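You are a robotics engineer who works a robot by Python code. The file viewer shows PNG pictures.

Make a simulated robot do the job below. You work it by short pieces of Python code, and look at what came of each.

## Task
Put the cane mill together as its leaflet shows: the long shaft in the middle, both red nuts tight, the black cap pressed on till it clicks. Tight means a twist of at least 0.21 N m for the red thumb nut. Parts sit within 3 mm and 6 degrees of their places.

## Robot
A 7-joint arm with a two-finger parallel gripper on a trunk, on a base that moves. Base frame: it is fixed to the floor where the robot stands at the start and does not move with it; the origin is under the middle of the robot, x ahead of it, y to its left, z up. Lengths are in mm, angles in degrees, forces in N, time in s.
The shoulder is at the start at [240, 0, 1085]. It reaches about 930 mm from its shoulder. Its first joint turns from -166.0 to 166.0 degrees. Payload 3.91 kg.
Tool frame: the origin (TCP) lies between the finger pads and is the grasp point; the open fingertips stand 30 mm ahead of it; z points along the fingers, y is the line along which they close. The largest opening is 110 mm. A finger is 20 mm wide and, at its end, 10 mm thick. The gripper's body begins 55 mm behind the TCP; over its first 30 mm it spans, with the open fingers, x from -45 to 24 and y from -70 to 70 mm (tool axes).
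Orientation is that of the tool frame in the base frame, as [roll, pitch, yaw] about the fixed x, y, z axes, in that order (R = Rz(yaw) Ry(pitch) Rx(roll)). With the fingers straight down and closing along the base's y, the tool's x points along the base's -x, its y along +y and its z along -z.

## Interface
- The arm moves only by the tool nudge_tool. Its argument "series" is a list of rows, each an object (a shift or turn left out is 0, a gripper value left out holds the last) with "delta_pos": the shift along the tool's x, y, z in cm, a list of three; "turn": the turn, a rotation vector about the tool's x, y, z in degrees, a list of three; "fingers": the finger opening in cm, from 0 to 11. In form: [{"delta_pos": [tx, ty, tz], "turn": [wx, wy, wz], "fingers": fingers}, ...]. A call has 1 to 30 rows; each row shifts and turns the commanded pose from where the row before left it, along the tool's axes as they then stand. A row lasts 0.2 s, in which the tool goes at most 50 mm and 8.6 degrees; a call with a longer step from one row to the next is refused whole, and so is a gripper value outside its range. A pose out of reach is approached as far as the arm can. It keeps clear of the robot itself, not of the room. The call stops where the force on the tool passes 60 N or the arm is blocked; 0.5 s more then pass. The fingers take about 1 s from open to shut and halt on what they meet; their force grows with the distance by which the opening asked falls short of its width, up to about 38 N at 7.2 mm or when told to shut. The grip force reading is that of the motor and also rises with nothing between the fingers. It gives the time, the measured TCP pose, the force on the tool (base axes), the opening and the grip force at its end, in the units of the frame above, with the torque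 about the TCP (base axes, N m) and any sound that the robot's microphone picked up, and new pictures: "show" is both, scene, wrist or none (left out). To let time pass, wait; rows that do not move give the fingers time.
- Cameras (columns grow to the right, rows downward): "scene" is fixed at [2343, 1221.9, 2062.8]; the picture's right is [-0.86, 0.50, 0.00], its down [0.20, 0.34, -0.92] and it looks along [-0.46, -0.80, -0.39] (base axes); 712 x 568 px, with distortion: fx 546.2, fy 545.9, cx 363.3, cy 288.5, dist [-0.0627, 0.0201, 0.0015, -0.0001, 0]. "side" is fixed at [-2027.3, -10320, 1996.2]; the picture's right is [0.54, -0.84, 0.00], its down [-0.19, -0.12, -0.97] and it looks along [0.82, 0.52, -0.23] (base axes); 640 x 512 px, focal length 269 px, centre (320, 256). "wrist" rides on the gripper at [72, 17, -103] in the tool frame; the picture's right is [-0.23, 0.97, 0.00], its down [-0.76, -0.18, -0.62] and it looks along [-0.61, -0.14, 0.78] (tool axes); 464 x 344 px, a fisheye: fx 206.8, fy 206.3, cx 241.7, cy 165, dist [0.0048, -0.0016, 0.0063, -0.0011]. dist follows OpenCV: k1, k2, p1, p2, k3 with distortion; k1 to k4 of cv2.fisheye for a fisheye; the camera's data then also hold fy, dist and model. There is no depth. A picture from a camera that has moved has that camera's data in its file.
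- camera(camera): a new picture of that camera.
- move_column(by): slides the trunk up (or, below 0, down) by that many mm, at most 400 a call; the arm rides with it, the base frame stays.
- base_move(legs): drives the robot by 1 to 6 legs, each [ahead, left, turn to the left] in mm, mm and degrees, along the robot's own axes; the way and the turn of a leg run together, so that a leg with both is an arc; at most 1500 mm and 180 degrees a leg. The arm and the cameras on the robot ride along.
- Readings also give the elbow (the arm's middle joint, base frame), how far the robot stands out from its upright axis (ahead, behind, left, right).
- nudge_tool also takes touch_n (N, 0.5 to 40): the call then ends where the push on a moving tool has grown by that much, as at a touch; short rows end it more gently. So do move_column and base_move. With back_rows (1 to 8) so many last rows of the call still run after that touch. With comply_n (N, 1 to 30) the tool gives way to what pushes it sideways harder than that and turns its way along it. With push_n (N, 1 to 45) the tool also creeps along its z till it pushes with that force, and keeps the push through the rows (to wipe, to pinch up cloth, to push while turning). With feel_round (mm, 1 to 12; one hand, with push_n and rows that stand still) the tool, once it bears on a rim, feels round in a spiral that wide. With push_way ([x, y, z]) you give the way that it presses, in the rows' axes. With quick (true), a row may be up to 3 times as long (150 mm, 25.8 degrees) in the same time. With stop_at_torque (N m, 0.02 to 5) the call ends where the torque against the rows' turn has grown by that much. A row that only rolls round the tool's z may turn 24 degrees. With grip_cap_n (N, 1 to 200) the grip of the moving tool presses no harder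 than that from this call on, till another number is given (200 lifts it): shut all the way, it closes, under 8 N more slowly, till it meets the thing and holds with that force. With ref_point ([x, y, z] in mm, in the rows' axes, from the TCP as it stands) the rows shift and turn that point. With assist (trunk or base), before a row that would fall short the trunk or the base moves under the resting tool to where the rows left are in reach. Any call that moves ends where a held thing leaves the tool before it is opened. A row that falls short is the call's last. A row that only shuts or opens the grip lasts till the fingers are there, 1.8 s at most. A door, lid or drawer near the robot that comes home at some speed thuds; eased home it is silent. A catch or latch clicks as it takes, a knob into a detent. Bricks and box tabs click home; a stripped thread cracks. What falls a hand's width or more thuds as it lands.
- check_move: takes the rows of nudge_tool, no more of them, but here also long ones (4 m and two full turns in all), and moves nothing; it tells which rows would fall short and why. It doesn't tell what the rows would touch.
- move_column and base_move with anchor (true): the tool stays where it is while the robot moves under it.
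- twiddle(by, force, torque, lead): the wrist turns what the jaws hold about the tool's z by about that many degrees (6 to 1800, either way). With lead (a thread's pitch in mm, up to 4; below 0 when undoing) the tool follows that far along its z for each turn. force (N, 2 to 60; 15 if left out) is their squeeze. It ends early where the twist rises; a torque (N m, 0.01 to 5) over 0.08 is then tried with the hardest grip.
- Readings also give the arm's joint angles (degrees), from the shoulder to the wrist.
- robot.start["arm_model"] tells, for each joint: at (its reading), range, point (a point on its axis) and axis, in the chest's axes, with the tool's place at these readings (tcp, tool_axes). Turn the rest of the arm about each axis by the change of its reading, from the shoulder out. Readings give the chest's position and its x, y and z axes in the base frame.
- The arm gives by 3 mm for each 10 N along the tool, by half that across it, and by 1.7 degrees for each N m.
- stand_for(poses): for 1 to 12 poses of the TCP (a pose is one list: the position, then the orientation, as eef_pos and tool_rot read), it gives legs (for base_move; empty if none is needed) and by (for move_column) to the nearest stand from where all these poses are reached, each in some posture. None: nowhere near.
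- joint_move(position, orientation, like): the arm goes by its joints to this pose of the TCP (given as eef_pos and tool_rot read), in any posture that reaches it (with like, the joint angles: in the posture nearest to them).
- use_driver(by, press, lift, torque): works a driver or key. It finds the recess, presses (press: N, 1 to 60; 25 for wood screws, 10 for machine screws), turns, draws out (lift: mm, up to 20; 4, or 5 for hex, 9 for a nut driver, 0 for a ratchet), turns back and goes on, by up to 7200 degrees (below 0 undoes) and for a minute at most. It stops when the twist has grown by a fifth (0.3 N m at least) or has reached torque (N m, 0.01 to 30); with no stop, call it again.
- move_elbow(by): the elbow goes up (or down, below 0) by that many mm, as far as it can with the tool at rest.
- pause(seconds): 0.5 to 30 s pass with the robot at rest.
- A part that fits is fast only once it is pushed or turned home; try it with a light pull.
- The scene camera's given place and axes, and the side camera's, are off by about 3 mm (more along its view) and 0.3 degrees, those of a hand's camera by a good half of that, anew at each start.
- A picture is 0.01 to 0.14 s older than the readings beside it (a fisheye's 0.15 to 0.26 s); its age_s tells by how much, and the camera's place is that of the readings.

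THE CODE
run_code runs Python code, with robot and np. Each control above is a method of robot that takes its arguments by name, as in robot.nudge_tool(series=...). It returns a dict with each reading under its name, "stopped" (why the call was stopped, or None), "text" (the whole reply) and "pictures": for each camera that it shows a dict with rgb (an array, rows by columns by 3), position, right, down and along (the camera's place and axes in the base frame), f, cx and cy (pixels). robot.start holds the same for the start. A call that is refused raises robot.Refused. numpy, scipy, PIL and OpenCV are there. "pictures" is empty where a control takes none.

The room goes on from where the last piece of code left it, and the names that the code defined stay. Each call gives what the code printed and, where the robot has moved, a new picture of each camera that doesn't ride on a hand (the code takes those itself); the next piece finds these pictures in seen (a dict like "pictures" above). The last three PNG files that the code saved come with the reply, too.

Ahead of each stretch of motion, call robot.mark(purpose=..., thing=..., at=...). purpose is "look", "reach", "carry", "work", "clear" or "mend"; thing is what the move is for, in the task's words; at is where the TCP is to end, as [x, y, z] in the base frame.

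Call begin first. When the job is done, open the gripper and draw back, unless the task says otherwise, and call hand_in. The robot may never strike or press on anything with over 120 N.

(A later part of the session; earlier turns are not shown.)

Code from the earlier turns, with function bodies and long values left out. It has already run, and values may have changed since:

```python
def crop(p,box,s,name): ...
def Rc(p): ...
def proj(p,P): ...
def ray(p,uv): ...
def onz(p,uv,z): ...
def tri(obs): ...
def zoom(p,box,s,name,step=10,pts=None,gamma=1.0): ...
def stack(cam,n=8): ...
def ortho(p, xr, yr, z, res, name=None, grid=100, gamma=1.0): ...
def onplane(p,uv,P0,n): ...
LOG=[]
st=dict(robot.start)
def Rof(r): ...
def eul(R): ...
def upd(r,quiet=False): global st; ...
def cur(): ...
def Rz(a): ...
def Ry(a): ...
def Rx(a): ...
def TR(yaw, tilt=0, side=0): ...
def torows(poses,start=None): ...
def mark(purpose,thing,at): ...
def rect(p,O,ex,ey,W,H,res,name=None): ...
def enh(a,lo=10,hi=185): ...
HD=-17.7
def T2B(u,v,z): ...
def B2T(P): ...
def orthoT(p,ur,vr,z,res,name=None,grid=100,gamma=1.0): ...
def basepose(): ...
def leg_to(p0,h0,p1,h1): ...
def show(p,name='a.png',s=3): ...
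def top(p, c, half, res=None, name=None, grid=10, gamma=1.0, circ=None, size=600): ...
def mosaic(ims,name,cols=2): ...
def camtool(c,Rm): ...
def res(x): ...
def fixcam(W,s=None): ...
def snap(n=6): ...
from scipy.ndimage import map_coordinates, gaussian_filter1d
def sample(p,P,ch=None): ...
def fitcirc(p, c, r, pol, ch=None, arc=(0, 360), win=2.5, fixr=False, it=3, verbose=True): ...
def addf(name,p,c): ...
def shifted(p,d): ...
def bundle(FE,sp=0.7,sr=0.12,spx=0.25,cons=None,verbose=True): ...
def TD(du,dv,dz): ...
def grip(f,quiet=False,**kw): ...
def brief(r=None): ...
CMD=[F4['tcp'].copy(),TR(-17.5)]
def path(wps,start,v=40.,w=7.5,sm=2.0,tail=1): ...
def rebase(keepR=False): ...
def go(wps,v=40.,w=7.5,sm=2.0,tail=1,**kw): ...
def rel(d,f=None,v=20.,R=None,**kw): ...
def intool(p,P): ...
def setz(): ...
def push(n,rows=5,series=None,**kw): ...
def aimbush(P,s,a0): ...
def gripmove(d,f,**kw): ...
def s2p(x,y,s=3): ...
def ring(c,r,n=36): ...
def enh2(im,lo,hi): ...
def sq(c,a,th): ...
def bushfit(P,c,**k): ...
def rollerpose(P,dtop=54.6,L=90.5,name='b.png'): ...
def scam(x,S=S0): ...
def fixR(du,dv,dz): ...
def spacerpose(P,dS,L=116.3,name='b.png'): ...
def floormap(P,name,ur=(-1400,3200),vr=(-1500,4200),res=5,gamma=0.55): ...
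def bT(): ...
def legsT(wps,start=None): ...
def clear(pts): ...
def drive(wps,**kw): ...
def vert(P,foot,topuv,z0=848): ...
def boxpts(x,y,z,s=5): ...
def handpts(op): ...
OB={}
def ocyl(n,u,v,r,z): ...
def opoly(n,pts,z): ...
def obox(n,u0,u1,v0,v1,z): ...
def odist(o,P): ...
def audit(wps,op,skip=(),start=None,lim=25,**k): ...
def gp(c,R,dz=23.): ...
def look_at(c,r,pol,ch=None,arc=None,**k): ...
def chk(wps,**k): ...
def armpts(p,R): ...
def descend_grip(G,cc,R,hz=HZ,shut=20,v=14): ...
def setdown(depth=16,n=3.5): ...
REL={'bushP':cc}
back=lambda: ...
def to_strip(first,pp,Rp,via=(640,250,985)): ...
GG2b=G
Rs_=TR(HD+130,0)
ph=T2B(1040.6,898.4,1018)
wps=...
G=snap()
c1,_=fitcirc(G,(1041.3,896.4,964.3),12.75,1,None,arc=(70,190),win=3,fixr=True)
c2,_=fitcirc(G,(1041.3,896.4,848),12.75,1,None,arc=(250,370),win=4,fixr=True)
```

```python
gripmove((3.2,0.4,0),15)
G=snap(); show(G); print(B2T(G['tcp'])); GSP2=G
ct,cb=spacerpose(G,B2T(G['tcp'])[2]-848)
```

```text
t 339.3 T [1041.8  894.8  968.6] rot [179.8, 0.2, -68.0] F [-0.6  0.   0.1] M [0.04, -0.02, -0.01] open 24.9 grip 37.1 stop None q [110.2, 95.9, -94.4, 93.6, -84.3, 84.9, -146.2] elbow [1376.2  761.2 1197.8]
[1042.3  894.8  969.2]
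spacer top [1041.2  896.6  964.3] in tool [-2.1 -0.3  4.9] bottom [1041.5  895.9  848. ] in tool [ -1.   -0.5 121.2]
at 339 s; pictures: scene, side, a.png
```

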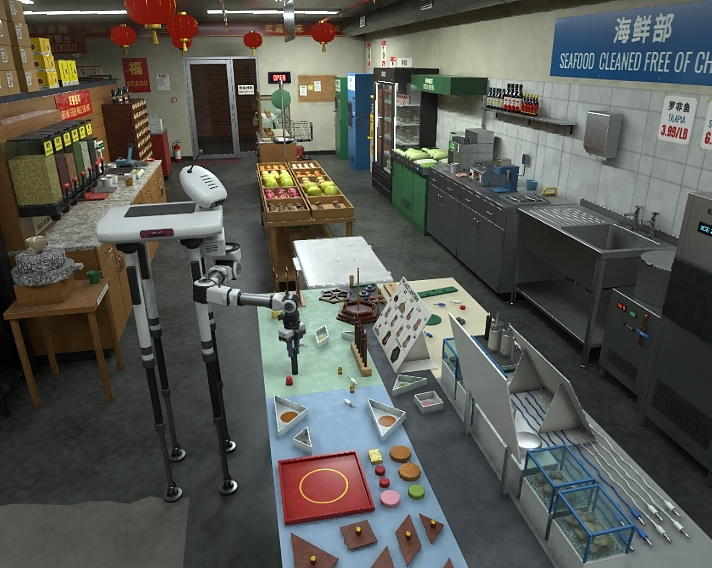

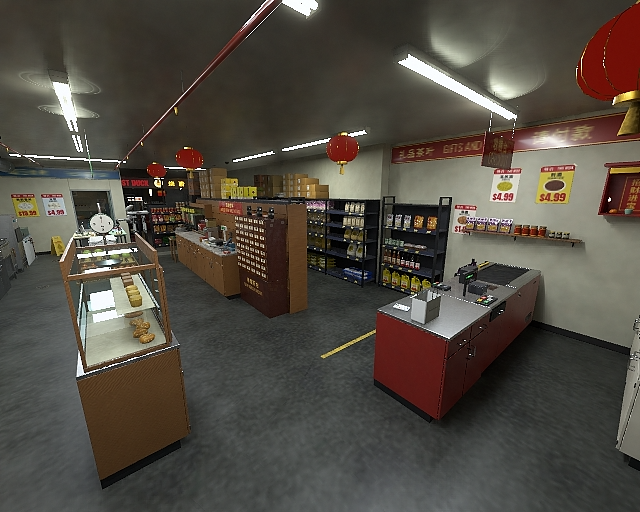

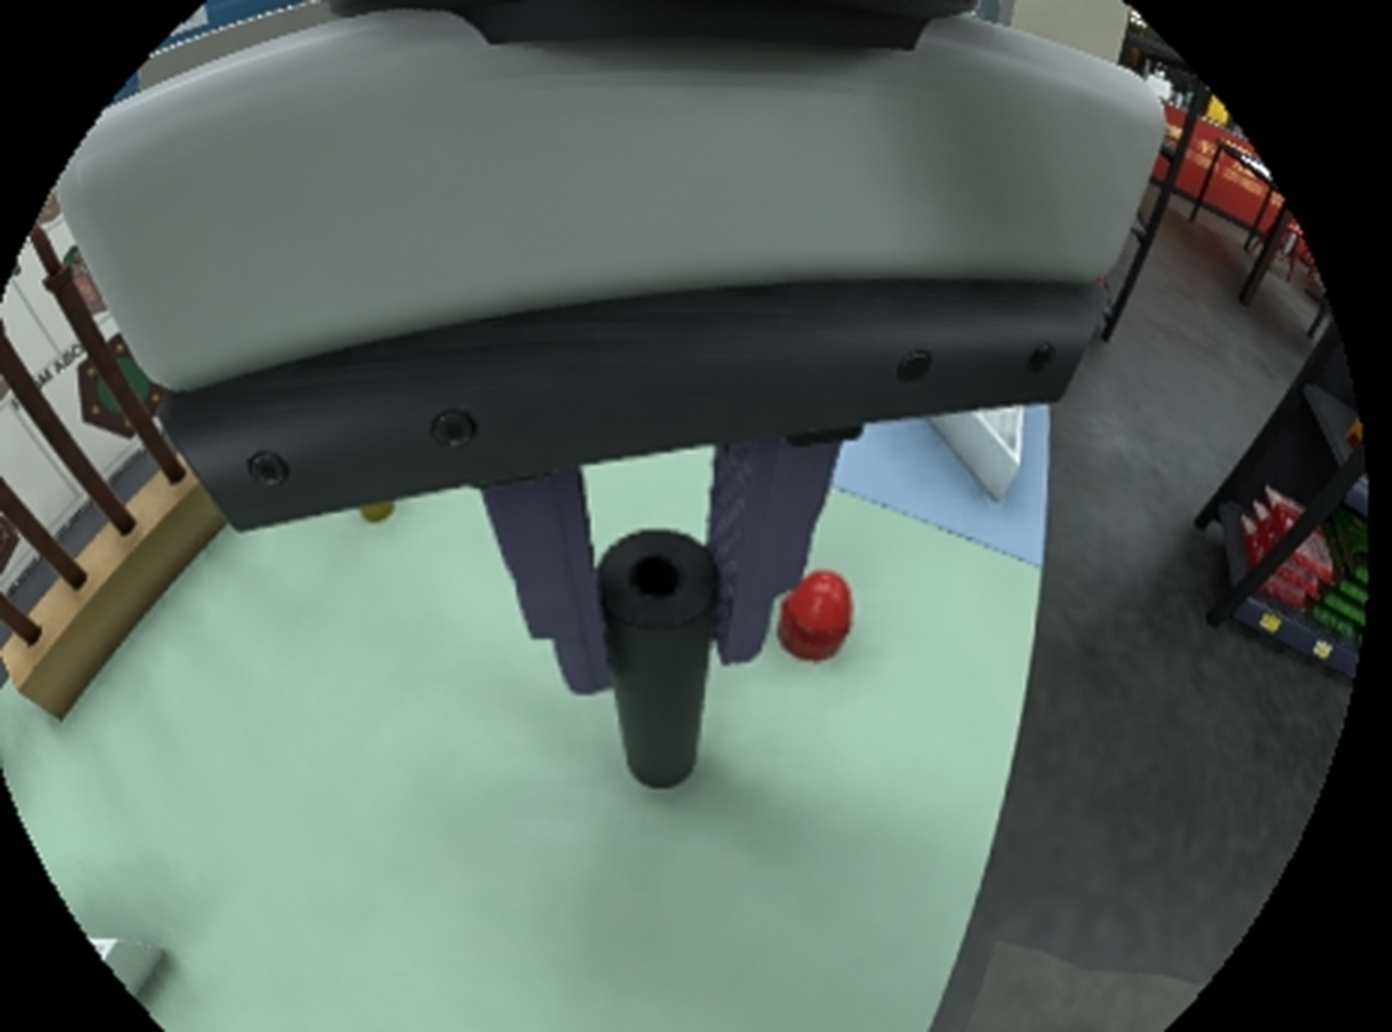

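```python
for l in LOG:
    if 'base' in l.get('text','')[:4000] and 'legs' in l.get('text',''): pass
prev=None
for l in LOG:
    cp=np.array(l['chest position'])
    if prev is not None and np.linalg.norm(cp[:2]-prev[:2])>60:
        print(round(l['clock'],1),B2T(cp),B2T(l['eef_pos']),B2T(l['elbow']),l['joint angles'],[ (k,v) for k,v in l.items() if 'stand' in k or 'out' in k])
    prev=cp
print(st.keys())
del OB['spacer']
CMD[0]=G['tcp'].copy()
Rt=TR(HD+175,0)
wps=[(CMD[0]+TD(0,0,60),None,None,25),(T2B(1020,820,1130),TR(HD+135,0)),(T2B(975,600,1180),TR(HD+160,0)),(T2B(960,430,1185),Rt)]
audit(wps,25); chk(wps)
L,pts=legsT([(1610,-120,177),(1550,-900,138),(1000,-1392,88)]); print(L,clear(pts))
```

```text
9.5 [-218.4  483.9 1084.1] [ 123.7  744.1 1067.8] [ 207.   396.3 1218. ] [20.5, 109.1, -68.1, 123.7, -62.2, 96.8, -71.5] [('stands out', [639.0, 340.0, 340.0, 340.0])]
184.7 [  424.9 -1248.3  1163.2] [ 572.  -854.5 1130.8] [  804.2 -1170.9  1194.9] [85.9, 91.9, -56.0, 145.2, -82.6, 95.4, -119.3] [('stands out', [578.0, 340.0, 340.0, 421.0])]
201.3 [1481.5 -101.7 1164.4] [1075.8    4.1 1132.2] [1364.1  268.6 1193.9] [85.9, 91.9, -56.0, 145.2, -82.6, 95.4, -119.3] [('stands out', [577.0, 340.0, 340.0, 421.0])]
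204.8 [1389.6  254.1 1162.9] [ 973.7  310.7 1131.1] [1228.9  607.7 1197.2] [85.9, 91.9, -56.0, 145.2, -82.6, 95.4, -119.3] [('stands out', [577.0, 340.0, 340.0, 421.0])]
315.0 [1392.   411.3 1164.5] [ 938.5  837.9 1024.7] [1338.3  754.6 1264.9] [104.2, 106.3, -94.4, 104.0, -87.0, 70.4, -132.8] [('stands out', [632.0, 340.0, 340.0, 475.0])]
dict_keys(['stopped', 'text', 'clock', 'eef_pos', 'tool_rot', 'wrist_force', 'ft_torque', 'opening', 'grip_force', 'joint angles', 'elbow', 'trunk travel left (down, up)', 'robot x, y, heading', 'stands out', 'chest position', 'chest axes', 'pictures', 'arm_model', "joints allow a turn about the tool's z of", 'mean force', 'stopped in row 5', 'stopped in row 3', 'stopped in row 6', 'stopped in row 9', 'cut short', 'out of reach, approached as far as the arm can', 'stopped in row 7'])
rows 19 max stretch 545 {}
in reach
[[-92.8, 529.6, -3.6], [-247.8, 758.1, -39.0], [-245.7, 721.2, -50.0]] {'table': 23, 'cooler': 99, 'fruit': 92, 'side table': 99, 'herbs': 206, 'sink': 1719}
at 339 s; pictures: scene, side
```

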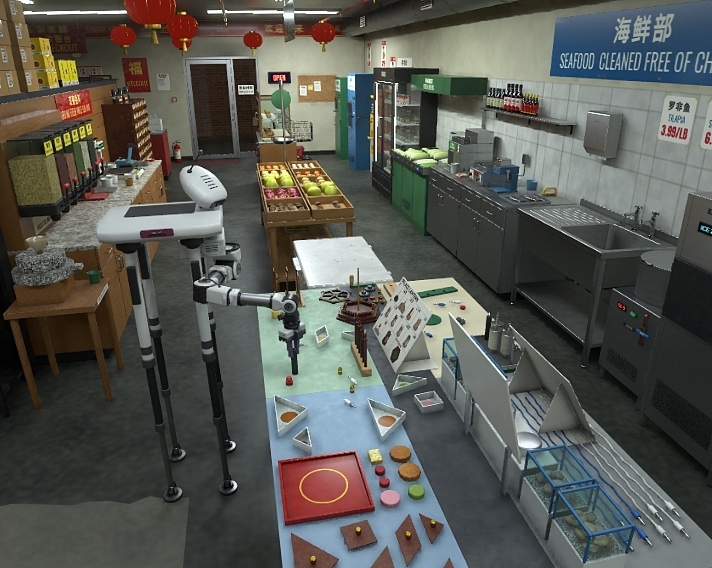

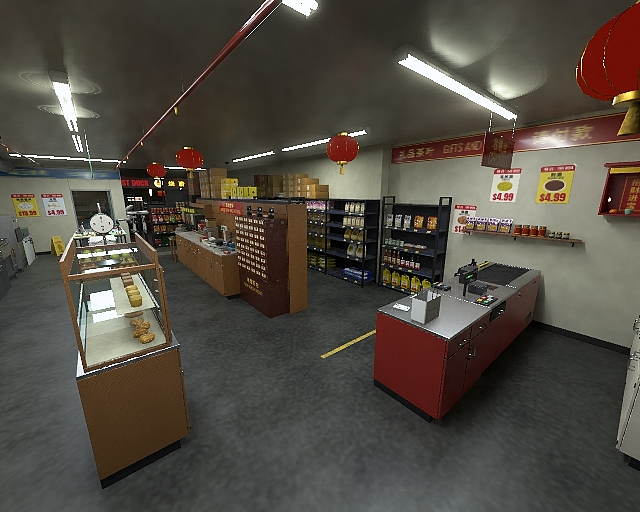

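```python
mark('carry','second spacer',T2B(144,1067.7,993))
go(wps)
print(st['stands out'])
if not st['stopped'] and st['opening']>22:
    drive([(1610,-120,177),(1550,-900,138),(1000,-1392,88)])
    G=snap(); show(G)
```

```text
t 343.5 T [ 961.1  431.  1184.6] rot [179.8, 0.7, -22.7] F [ 0.7 -0.3  0.1] M [0.0, -0.01, -0.03] open 24.9 grip 37.1 stop None q [75.1, 112.7, -62.2, 124.4, -55.9, 97.5, -116.9] elbow [1176.5  716.7 1319.4]
   err [ 1.1  1.  -0.4] [-0.1  0.7  0. ]
[620.0, 340.0, 340.0, 379.0]
[[-92.8, 529.6, -3.6], [-247.8, 758.1, -39.0], [-245.7, 721.2, -50.0]] {'table': 23, 'cooler': 99, 'fruit': 92, 'side table': 99, 'herbs': 206, 'sink': 1719}
  >> cut short: leg 3
base [ 1002.3 -1432.     87.8] chest heading 87.8
t 360.1 T [1045.6 -863.9 1181.9] rot [-179.8, 0.2, -115.6] F [-0.1 -0.3 -0.7] M [0.02, 0.01, 0.01] open 24.8 grip 36.9 stop None q [74.8, 112.9, -62.4, 124.2, -55.8, 97.7, -116.9] elbow [ 1317.8 -1092.1  1323.4]
at 360 s; pictures: scene, side, a.png
```

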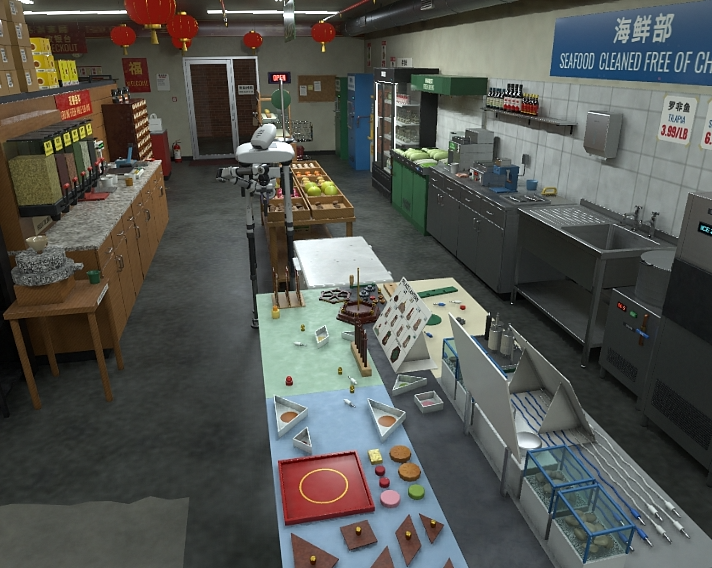

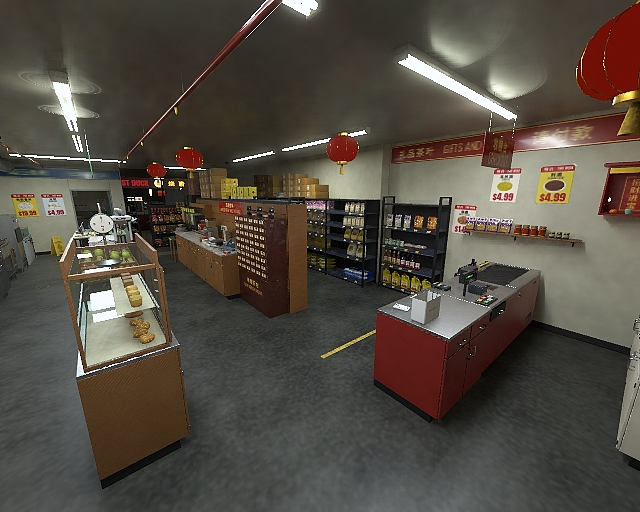

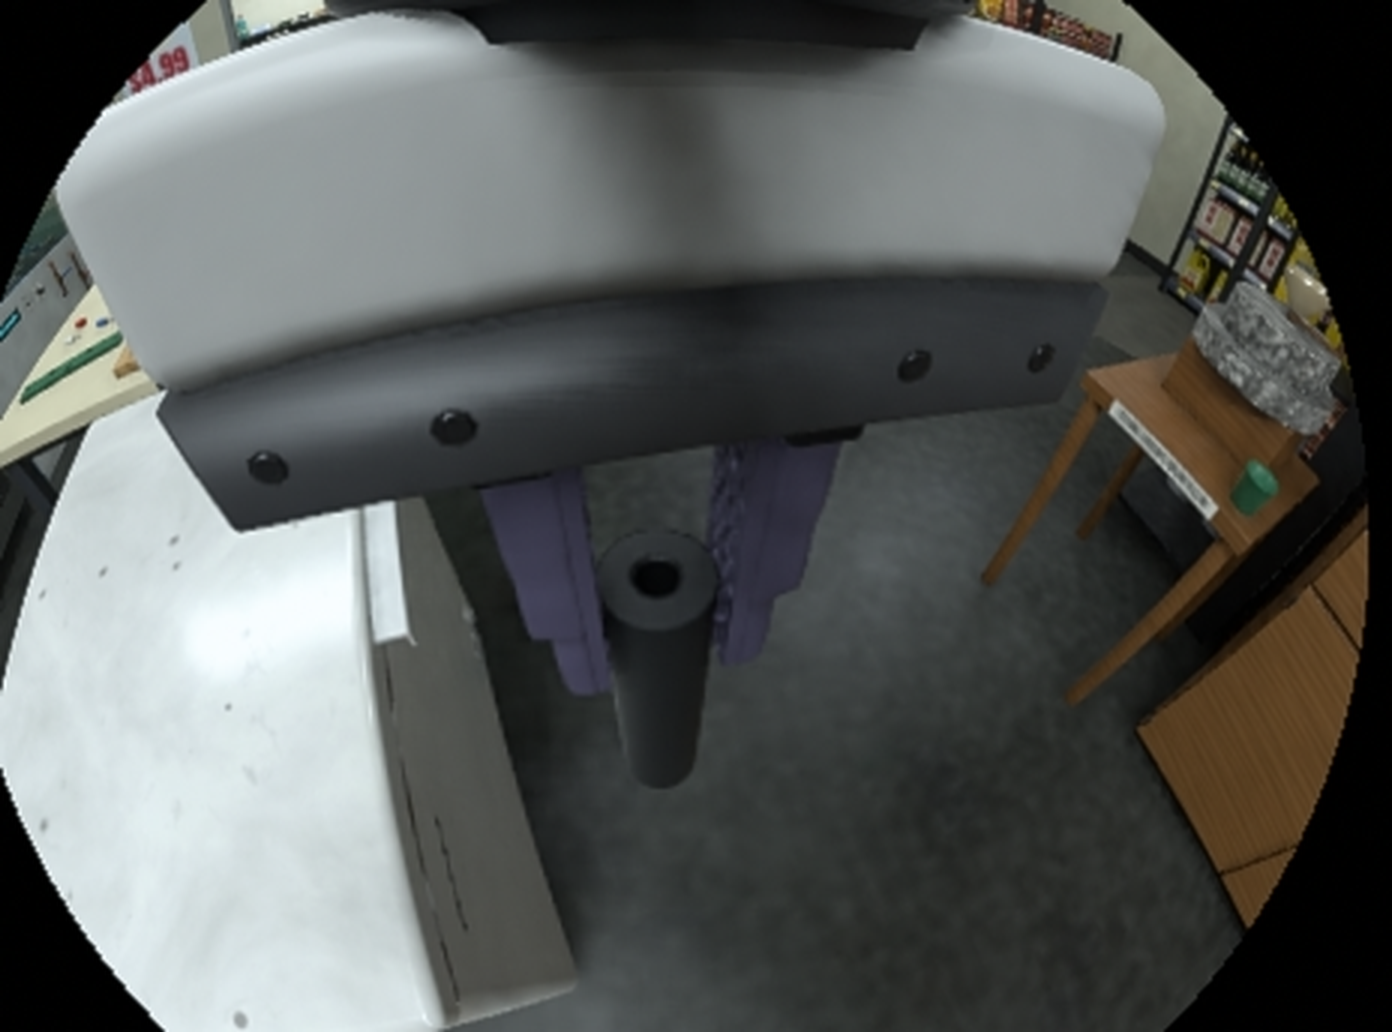

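```python
print(LOG[-1]['text'])
print([ (round(l['clock'],1),l.get('cut short')) for l in LOG if 'cut short' in l])
L,pts=legsT([(330,-1385,75),(-240,-920,35),(-430,-120,0)]); print(L,clear(pts))
```

```text
clock: 360.1
eef_pos: [1071.5, -2299.9, 1181.9]
tool_rot: [-179.8, 0.2, -115.6]
wrist_force: [-0.2, -0.3, -0.7]
ft_torque: [0.02, 0.01, 0.01]
opening: 24.8
grip_force: 36.9
joint angles: [74.8, 112.9, -62.4, 124.2, -55.8, 97.7, -116.9]
elbow: [1261.4, -2600.1, 1323.4]
trunk travel left (down, up): [-680.0, 2.0]
robot x, y, heading: [857.5, -2828.0, 70.1]
stands out: [621.0, 340.0, 340.0, 379.0]
chest position: [903.2, -2697.4, 1165.4]
chest axes: [[0.3403, 0.9403, -0.0001], [-0.9403, 0.3403, 0.0003], [0.0003, 0.0, 1.0]]
cut short: leg 3
[(201.3, 'leg 2'), (360.1, 'leg 3')]
[[-54.1, 673.2, -12.8], [55.1, 748.7, -40.0], [60.3, 833.0, -35.0]] {'table': 107, 'cooler': 41, 'fruit': 50, 'side table': 915, 'herbs': 801, 'sink': 286}
at 360 s; pictures: none, as the robot has not moved
```

```python
W=[(250,-1395,72),(-300,-930,30)]
L,pts=legsT(W); print(L,clear(pts))
drive(W)
L,pts=legsT([(-440,-100,0),(-385,470,0)]); print(L,clear(pts))
```

```text
[[-95.8, 749.5, -15.8], [15.6, 736.4, -42.0]] {'table': 641, 'cooler': 88, 'fruit': 42, 'side table': 916, 'herbs': 802, 'sink': 420}
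[[-95.8, 749.5, -15.8], [15.6, 736.4, -42.0]] {'table': 641, 'cooler': 88, 'fruit': 42, 'side table': 916, 'herbs': 802, 'sink': 420}
base [-273.8 -951.2   30.8] chest heading 30.96
t 371.9 T [ 223.8 -679.8 1184.3] rot [-179.8, 0.4, -172.4] F [-0.1  0.2 -0.6] M [0.0, 0.02, 0.0] open 24.8 grip 37.6 stop None q [74.8, 112.9, -62.4, 124.2, -55.8, 97.7, -116.9] elbow [  184.4 -1031.   1322.6]
[[66.6, 875.2, -30.8], [55.0, 570.0, 0.0]] {'table': 44, 'cooler': 261, 'fruit': 673, 'side table': 2033, 'herbs': 2071, 'sink': 275}
at 372 s; pictures: scene, side
```

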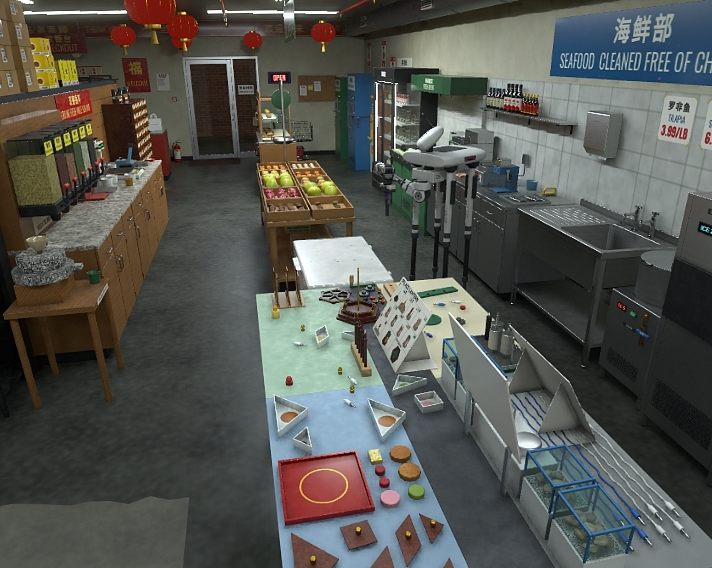

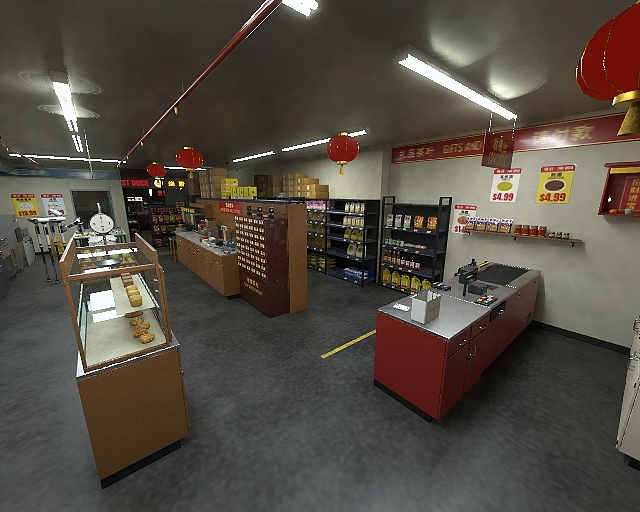

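```python
drive([(-440,-120,0),(-410,260,0)])
G=snap(); show(G); GB0=G; print(B2T(G['tcp']))
orthoT(G,(0,620),(0,620),858,0.7,'b.png',grid=50,gamma=0.9)
```

```text
[[61.2, 855.7, -30.8], [30.0, 380.0, 0.0]] {'table': 69, 'cooler': 261, 'fruit': 673, 'side table': 2033, 'herbs': 2071, 'sink': 275}
base [-404.6  231.9   -0.3] chest heading -0.5
t 381.9 T [ 167.   201.7 1184.1] rot [-179.8, 0.4, 156.0] F [-0.  -0.2 -1.3] M [-0.03, -0.02, -0.03] open 24.8 grip 37.5 stop None q [74.8, 112.9, -62.4, 124.2, -55.8, 97.7, -116.9] elbow [ -51.5  -78.5 1321.1]
[ 166.3  200.7 1184.9]
at 382 s; pictures: scene, side, a.png, b.png
```

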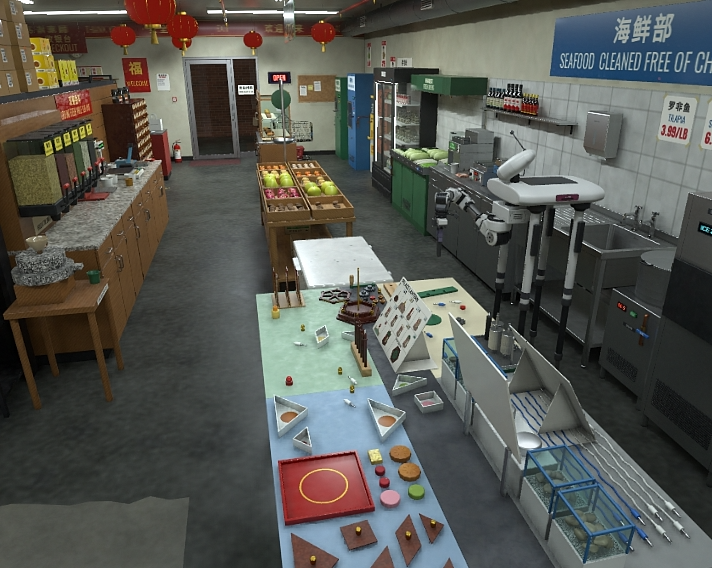

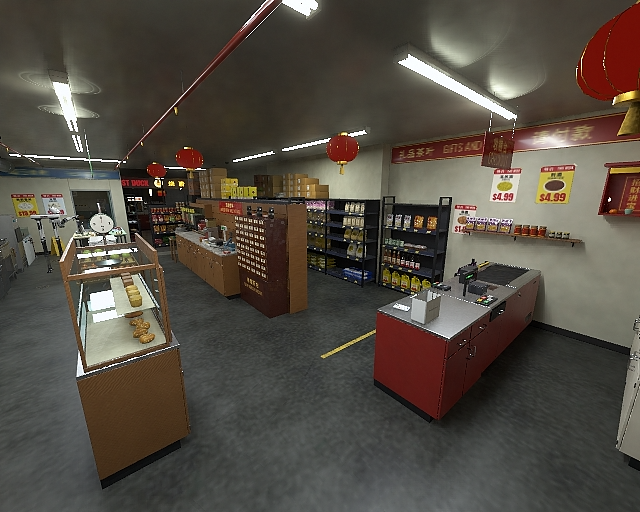

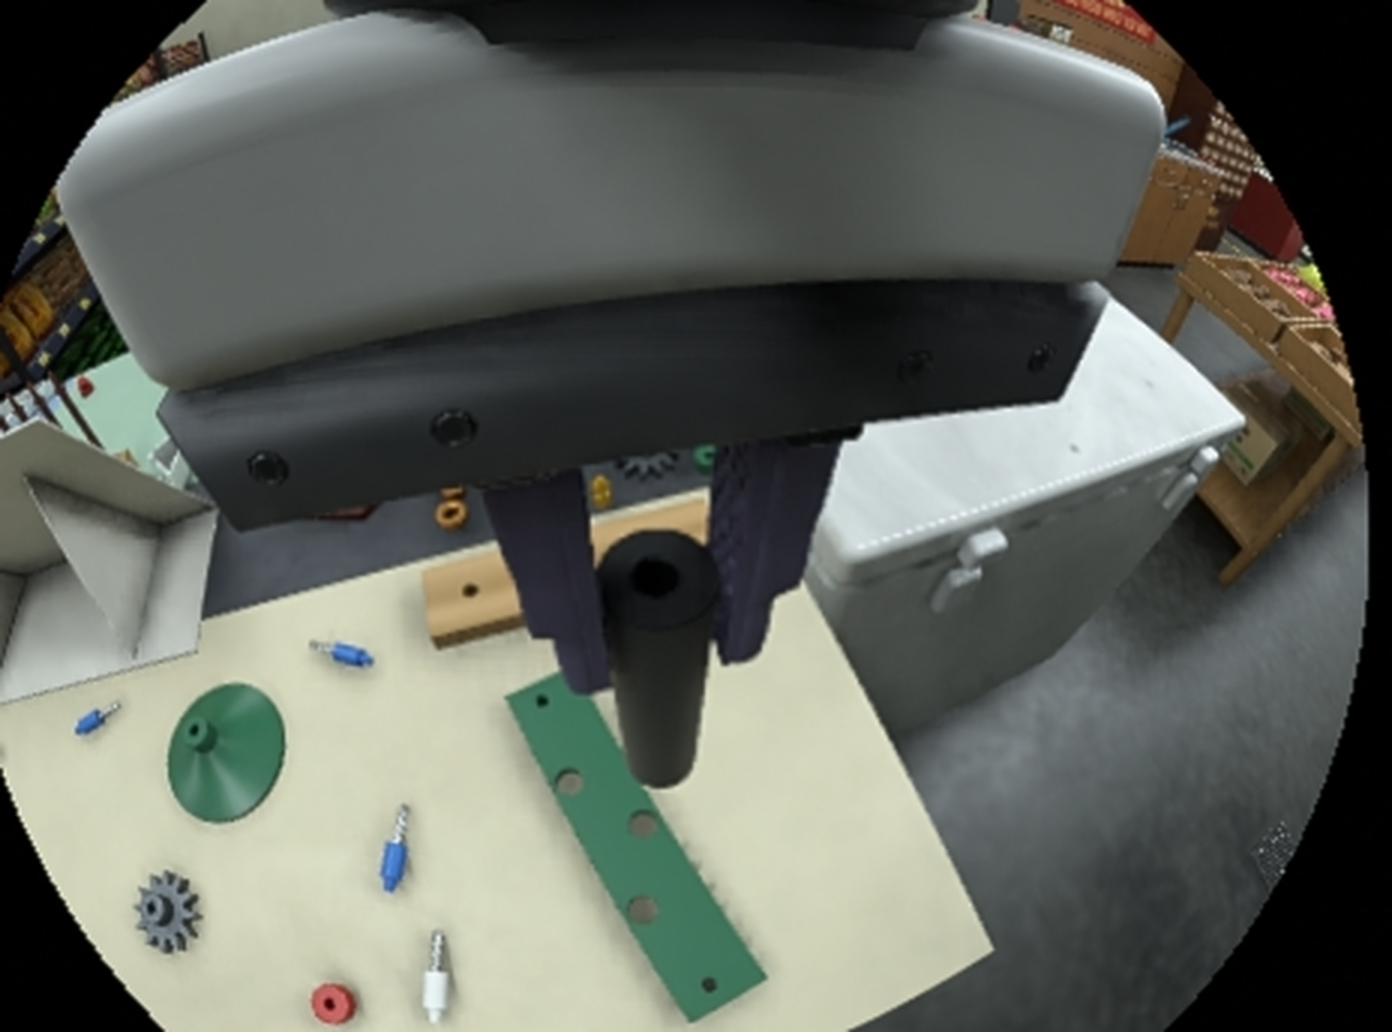

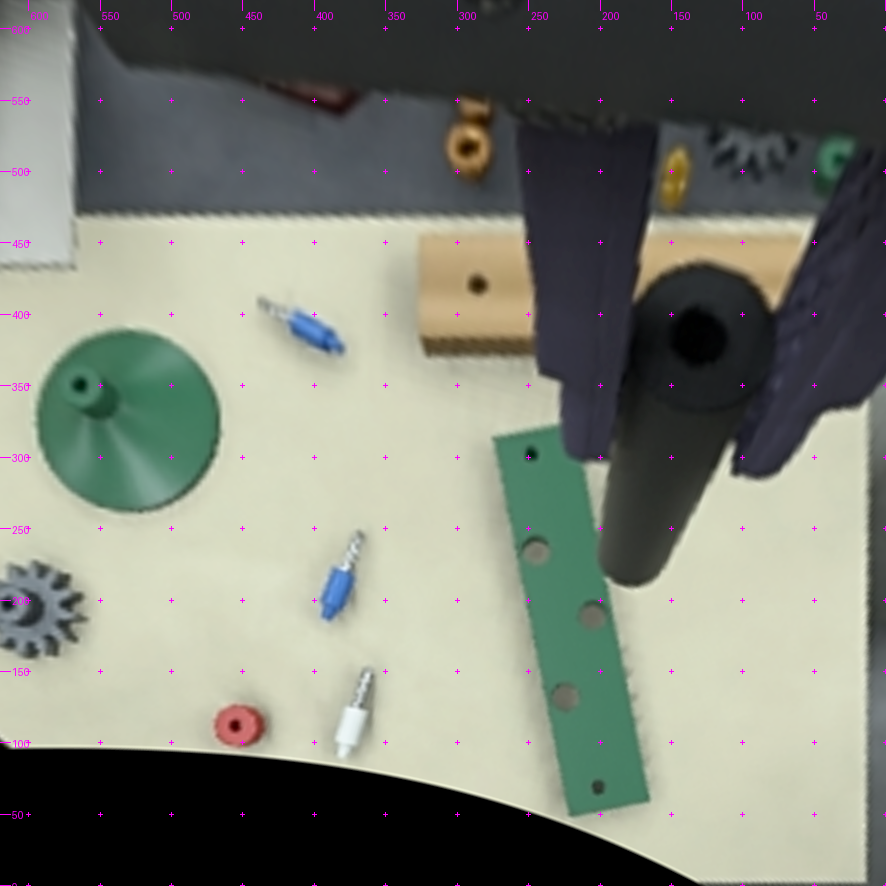

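```python
drive([(-360,485,0)])
G=snap(); show(G); GB1=G; print(B2T(G['tcp']))
ct,cb=spacerpose(G,121.2)
```

```text
[[43.9, 253.2, 0.3]] {'table': 19, 'cooler': 427, 'fruit': 1809, 'side table': 2210, 'herbs': 2437, 'sink': 316}
base [-360.3  478.7    0. ] chest heading -0.29
t 384.8 T [ 211.1  454.6 1182.9] rot [-179.8, 0.3, 156.3] F [-0.4 -0.  -0.9] M [-0.02, 0.03, 0.05] open 24.8 grip 36.9 stop None q [74.8, 112.9, -62.4, 124.2, -55.8, 97.7, -116.9] elbow [  -5.3  174.5 1319.4]
[ 211.4  453.7 1183.7]
spacer top [ 213.8  453.2 1178.8] in tool [-2.3 -0.2  4.9] bottom [ 213.   452.9 1062.5] in tool [ -1.2  -0.2 121.2]
at 385 s; pictures: scene, side, a.png
```

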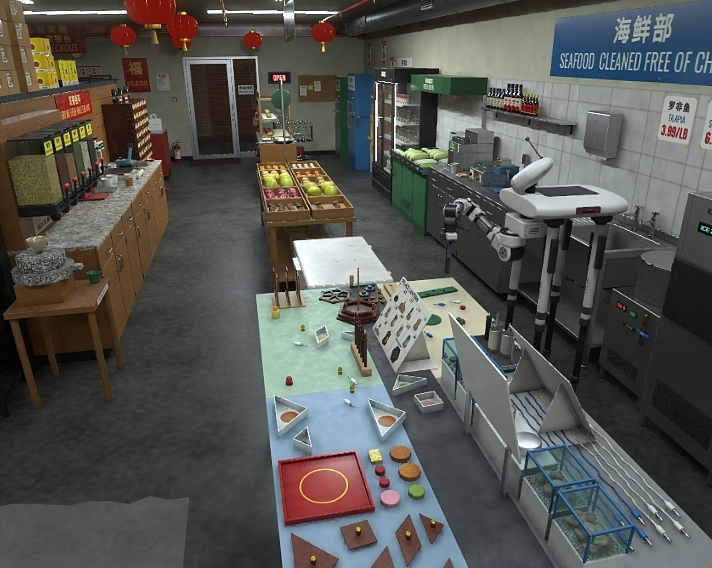

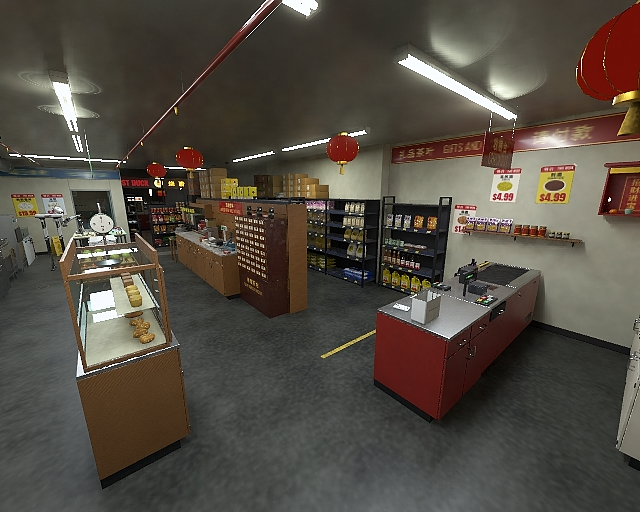

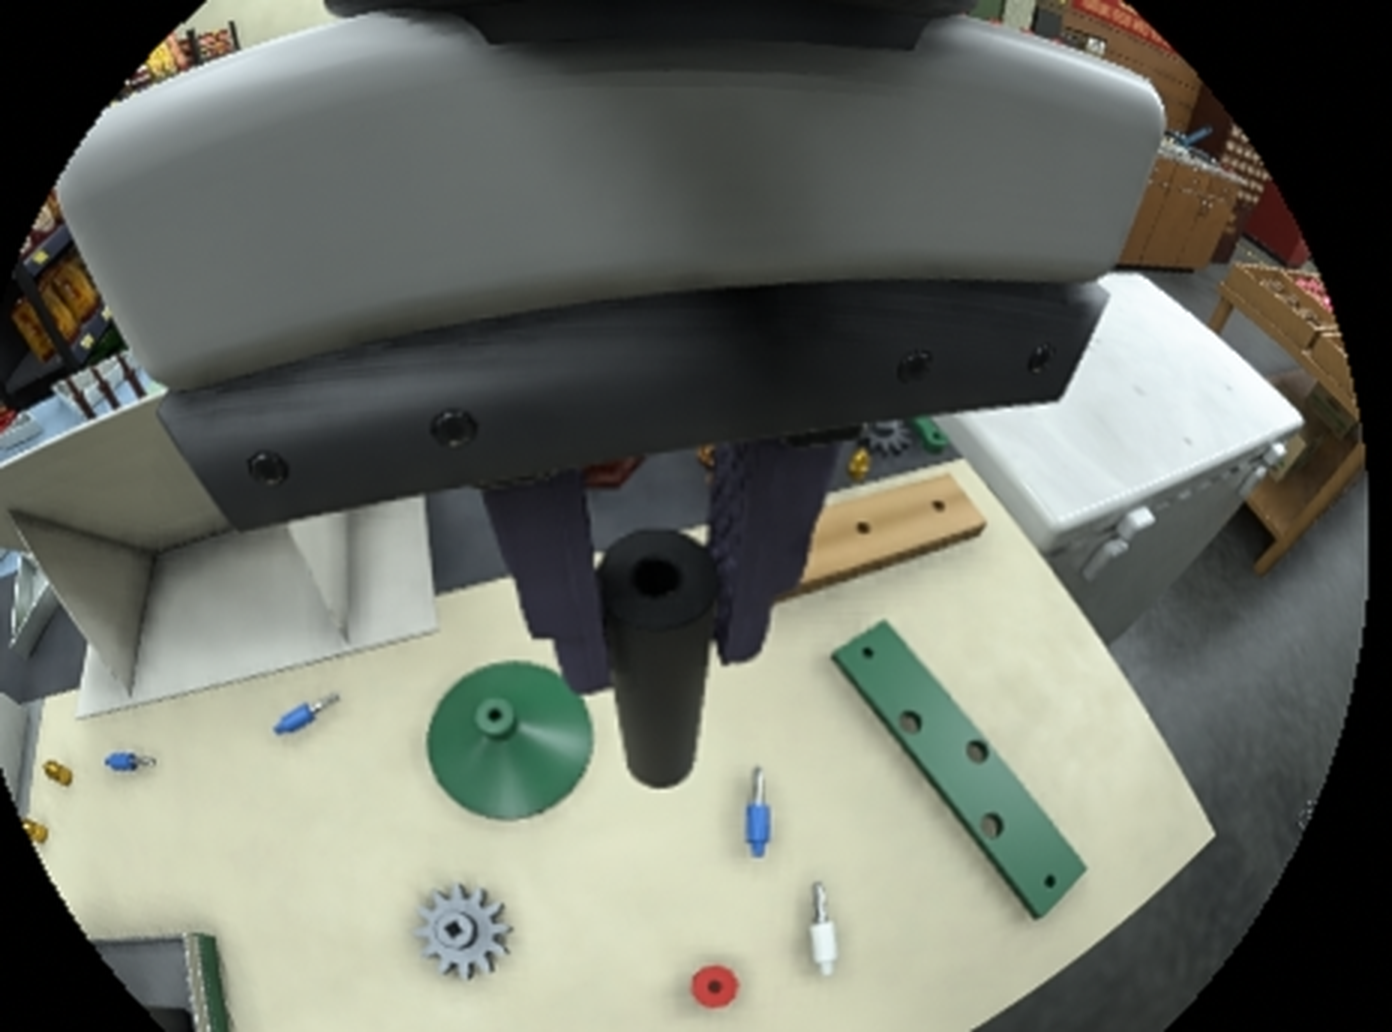

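```python
ocyl('shaftM',165.4,950,6,1066); ocyl('shaftR',135.7,897.6,6,1033); ocyl('shaftL',134.6,1001.4,6,1033)
for k,c in (('rolM',(165.4,950)),('rolR',(135.7,897.6)),('rolL',(134.6,1001.4))): ocyl(k,c[0],c[1],26.5,989)
ocyl('spacerR',146.3,832.2,13,989); ocyl('rodR',146.3,832.2,4,1012); ocyl('rodL',144,1067.7,4,1012)
obox('mill leaflet',-10,470,1160,1300,1110); ocyl('funnel',325,535,62,905)
CMD[0]=G['tcp'].copy()
R0=TR(HD,0)
wps=[(T2B(160,760,1215),R0),(T2B(135,950,1220),R0),(T2B(141,1055,1200),R0),(T2B(143,1067.7,1160),R0,None,18)]
audit(wps,25); chk(wps+[(T2B(144,1067.7,992),R0)])
go(wps)
G=snap(); show(G); GL1=G; print(B2T(G['tcp']))
ct,cb=spacerpose(G,121.2)
top(G,(144,1067.7,1011.5),30,name='b.png',gamma=0.7,circ=[(144,1067.7,4)])
```

```text
rows 21 max stretch 674 {}
in reach
t 389.2 T [ 143.9 1068.7 1157.5] rot [180.0, 0.2, 162.6] F [ 0.  -0.1 -0.3] M [0.01, 0.0, 0.01] open 24.8 grip 36.6 stop None q [-38.0, 109.9, -91.4, 53.8, -73.2, 100.5, -87.3] elbow [ 124.1  714.2 1287.7]
   err [ 0.9  1.  -2.5] [ 0.  -0.2  0.3]
[ 143.9 1068.8 1158.3]
spacer top [ 146.2 1068.5 1153.4] in tool [-2.2 -0.4  4.9] bottom [ 145.6 1068.6 1037.1] in tool [ -1.4  -0.3 121.2]
at 389 s; pictures: scene, side, a.png, b.png
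```

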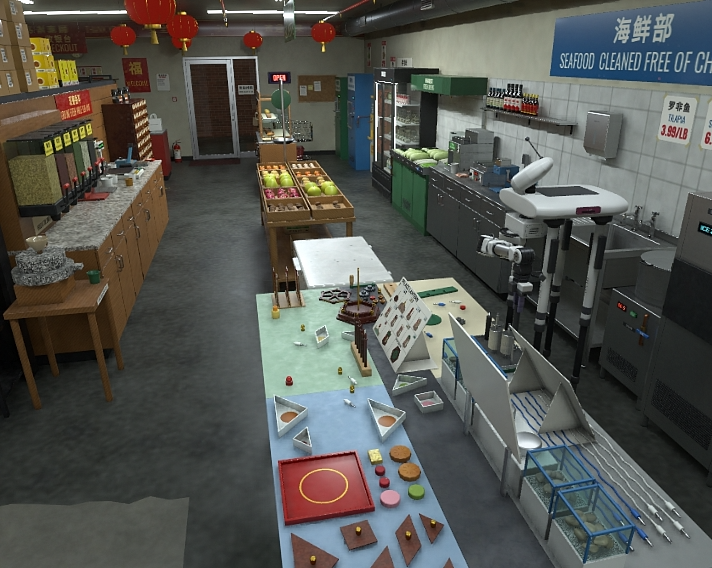

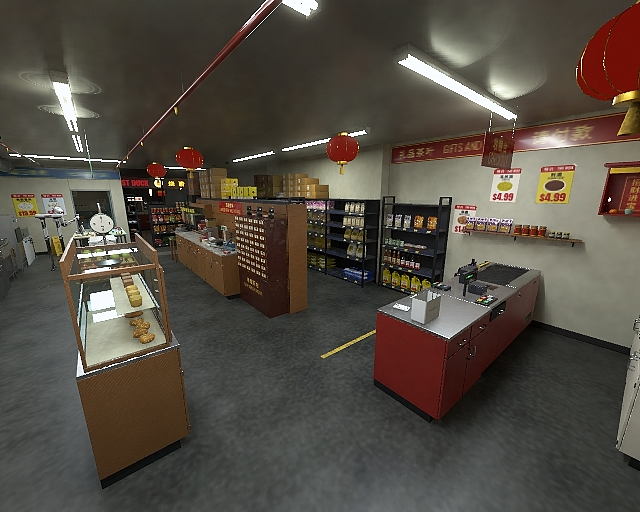

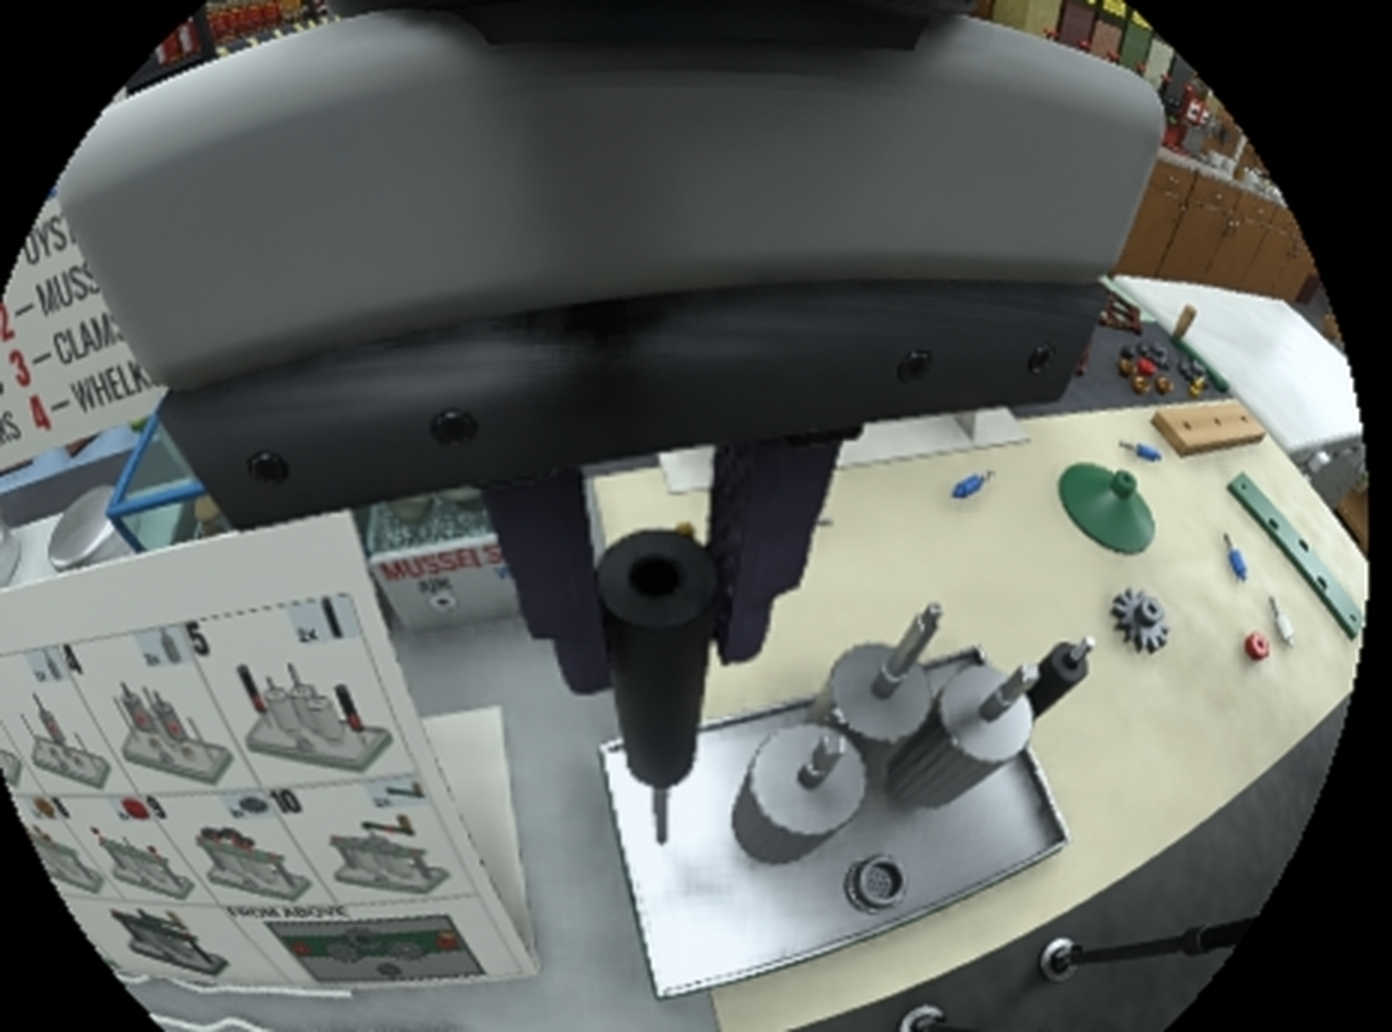

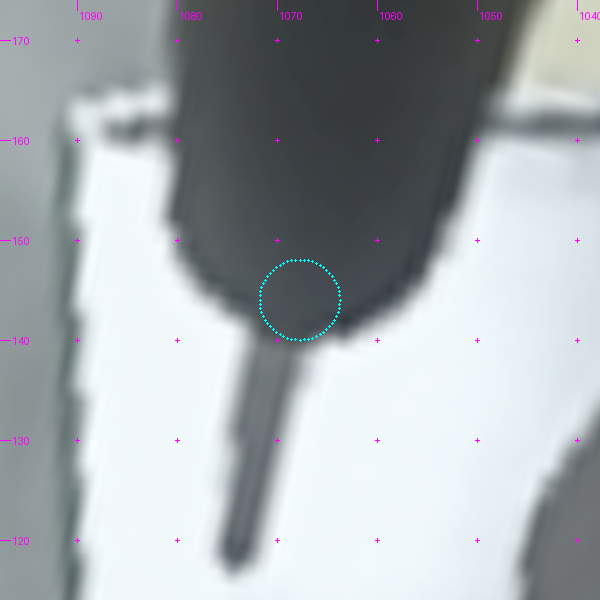

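```python
mosaic([top(G,(144,1067.7,872),20,gamma=1.5,circ=[(144,1067.7,4)],size=450),top(G,(146.3,832.2,1011.5),20,circ=[(146.3,832.2,4)],size=450),top(G,(165.4,950,1065),20,circ=[(165.4,950,3.7)],size=450),top(G,(134.6,1001.4,1032),20,circ=[(134.6,1001.4,4)],size=450),top(G,(135.7,897.6,1032),20,circ=[(135.7,897.6,4)],size=450),top(G,(78.5,949.3,879),30,circ=[(78.5,949.3,20)],size=450)],'b.png',cols=3)
# rod centre line from the picture
for z in (880,900,930,960,985):
    vs=np.arange(1058,1078,0.1); P=np.array([T2B(144,v,z) for v in vs]); g=sample(G,P)
    d=gaussian_filter1d(g,4,order=1); a,b=vs[d.argmin()],vs[d.argmax()]; print(z,round(a,1),round(b,1),round((a+b)/2,2))
```

```text
880 1065.8 1071.9 1068.85
900 1065.9 1071.8 1068.85
930 1066.0 1071.7 1068.85
960 1066.1 1073.0 1069.55
985 1065.7 1072.6 1069.15
at 389 s; pictures: b.png
```

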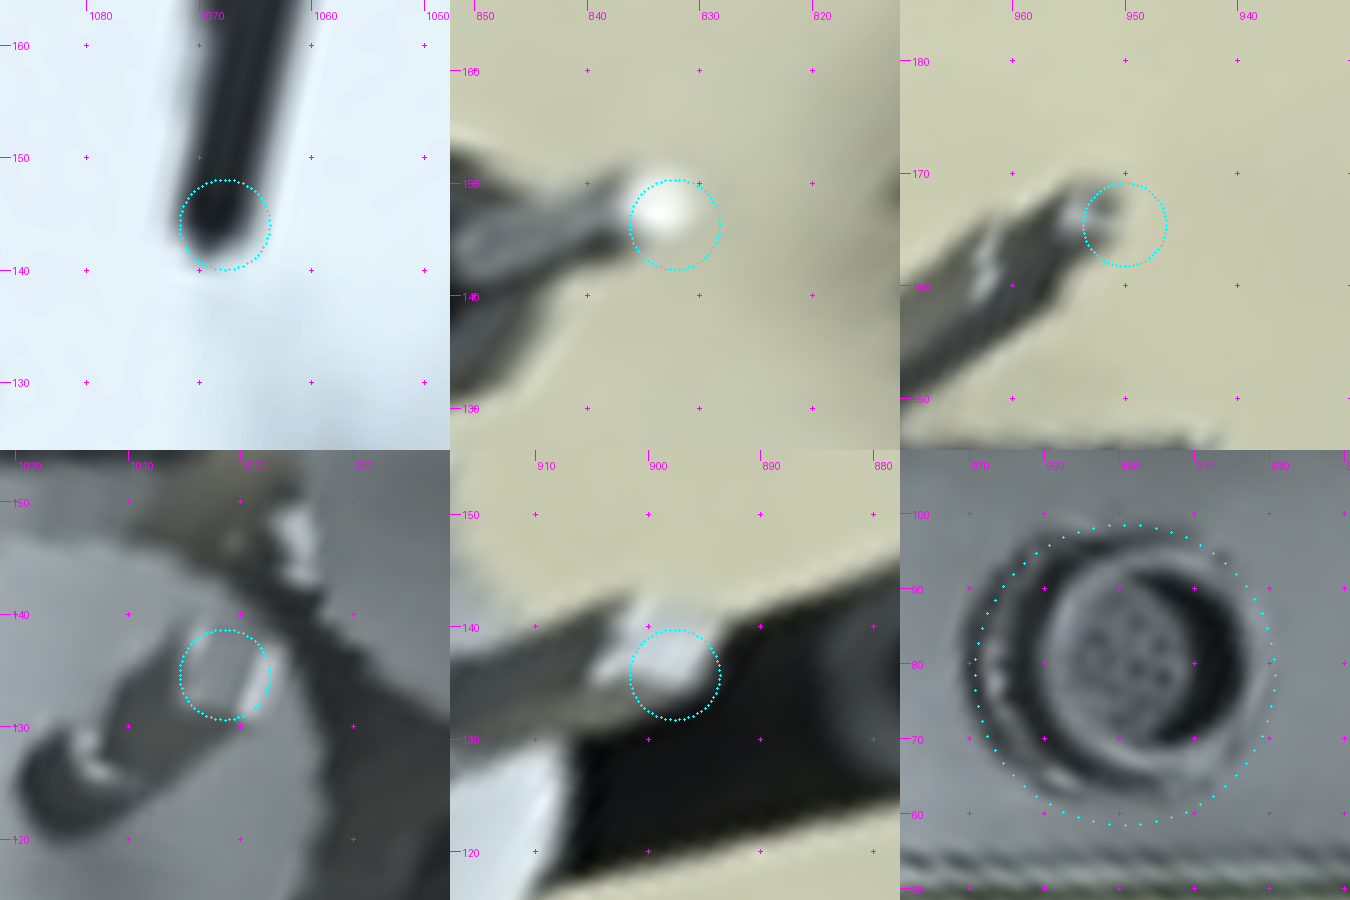

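```python
p0=CMD[0].copy()
r=go([(p0+TD(-0.6,0.2,-18),None,None,5),(p0+TD(-0.6,0.2,-48),None,None,4)],sm=0,tail=1,touch_n=8)
G=snap(); show(G); print(B2T(G['tcp'])); ct,cb=spacerpose(G,121.2)
```

```text
t 392.0 T [ 143.4 1068.6 1109.5] rot [179.9, 0.4, 162.4] F [2.3 0.5 0. ] M [-0.04, -0.18, 0.03] open 24.8 grip 37.0 stop None q [-35.9, 106.6, -92.6, 59.4, -74.8, 96.2, -84.7] elbow [ 142.1  707.2 1264.6]
   err [ 1.   0.7 -2.5] [ 0.1 -0.4  0.1]
[ 142.8 1068.4 1109.8]
spacer top [ 145.1 1068.1 1104.9] in tool [-2.3 -0.3  4.9] bottom [ 144.9 1068.2  988.6] in tool [ -1.4  -0.3 121.2]
at 392 s; pictures: scene, side, a.png
```

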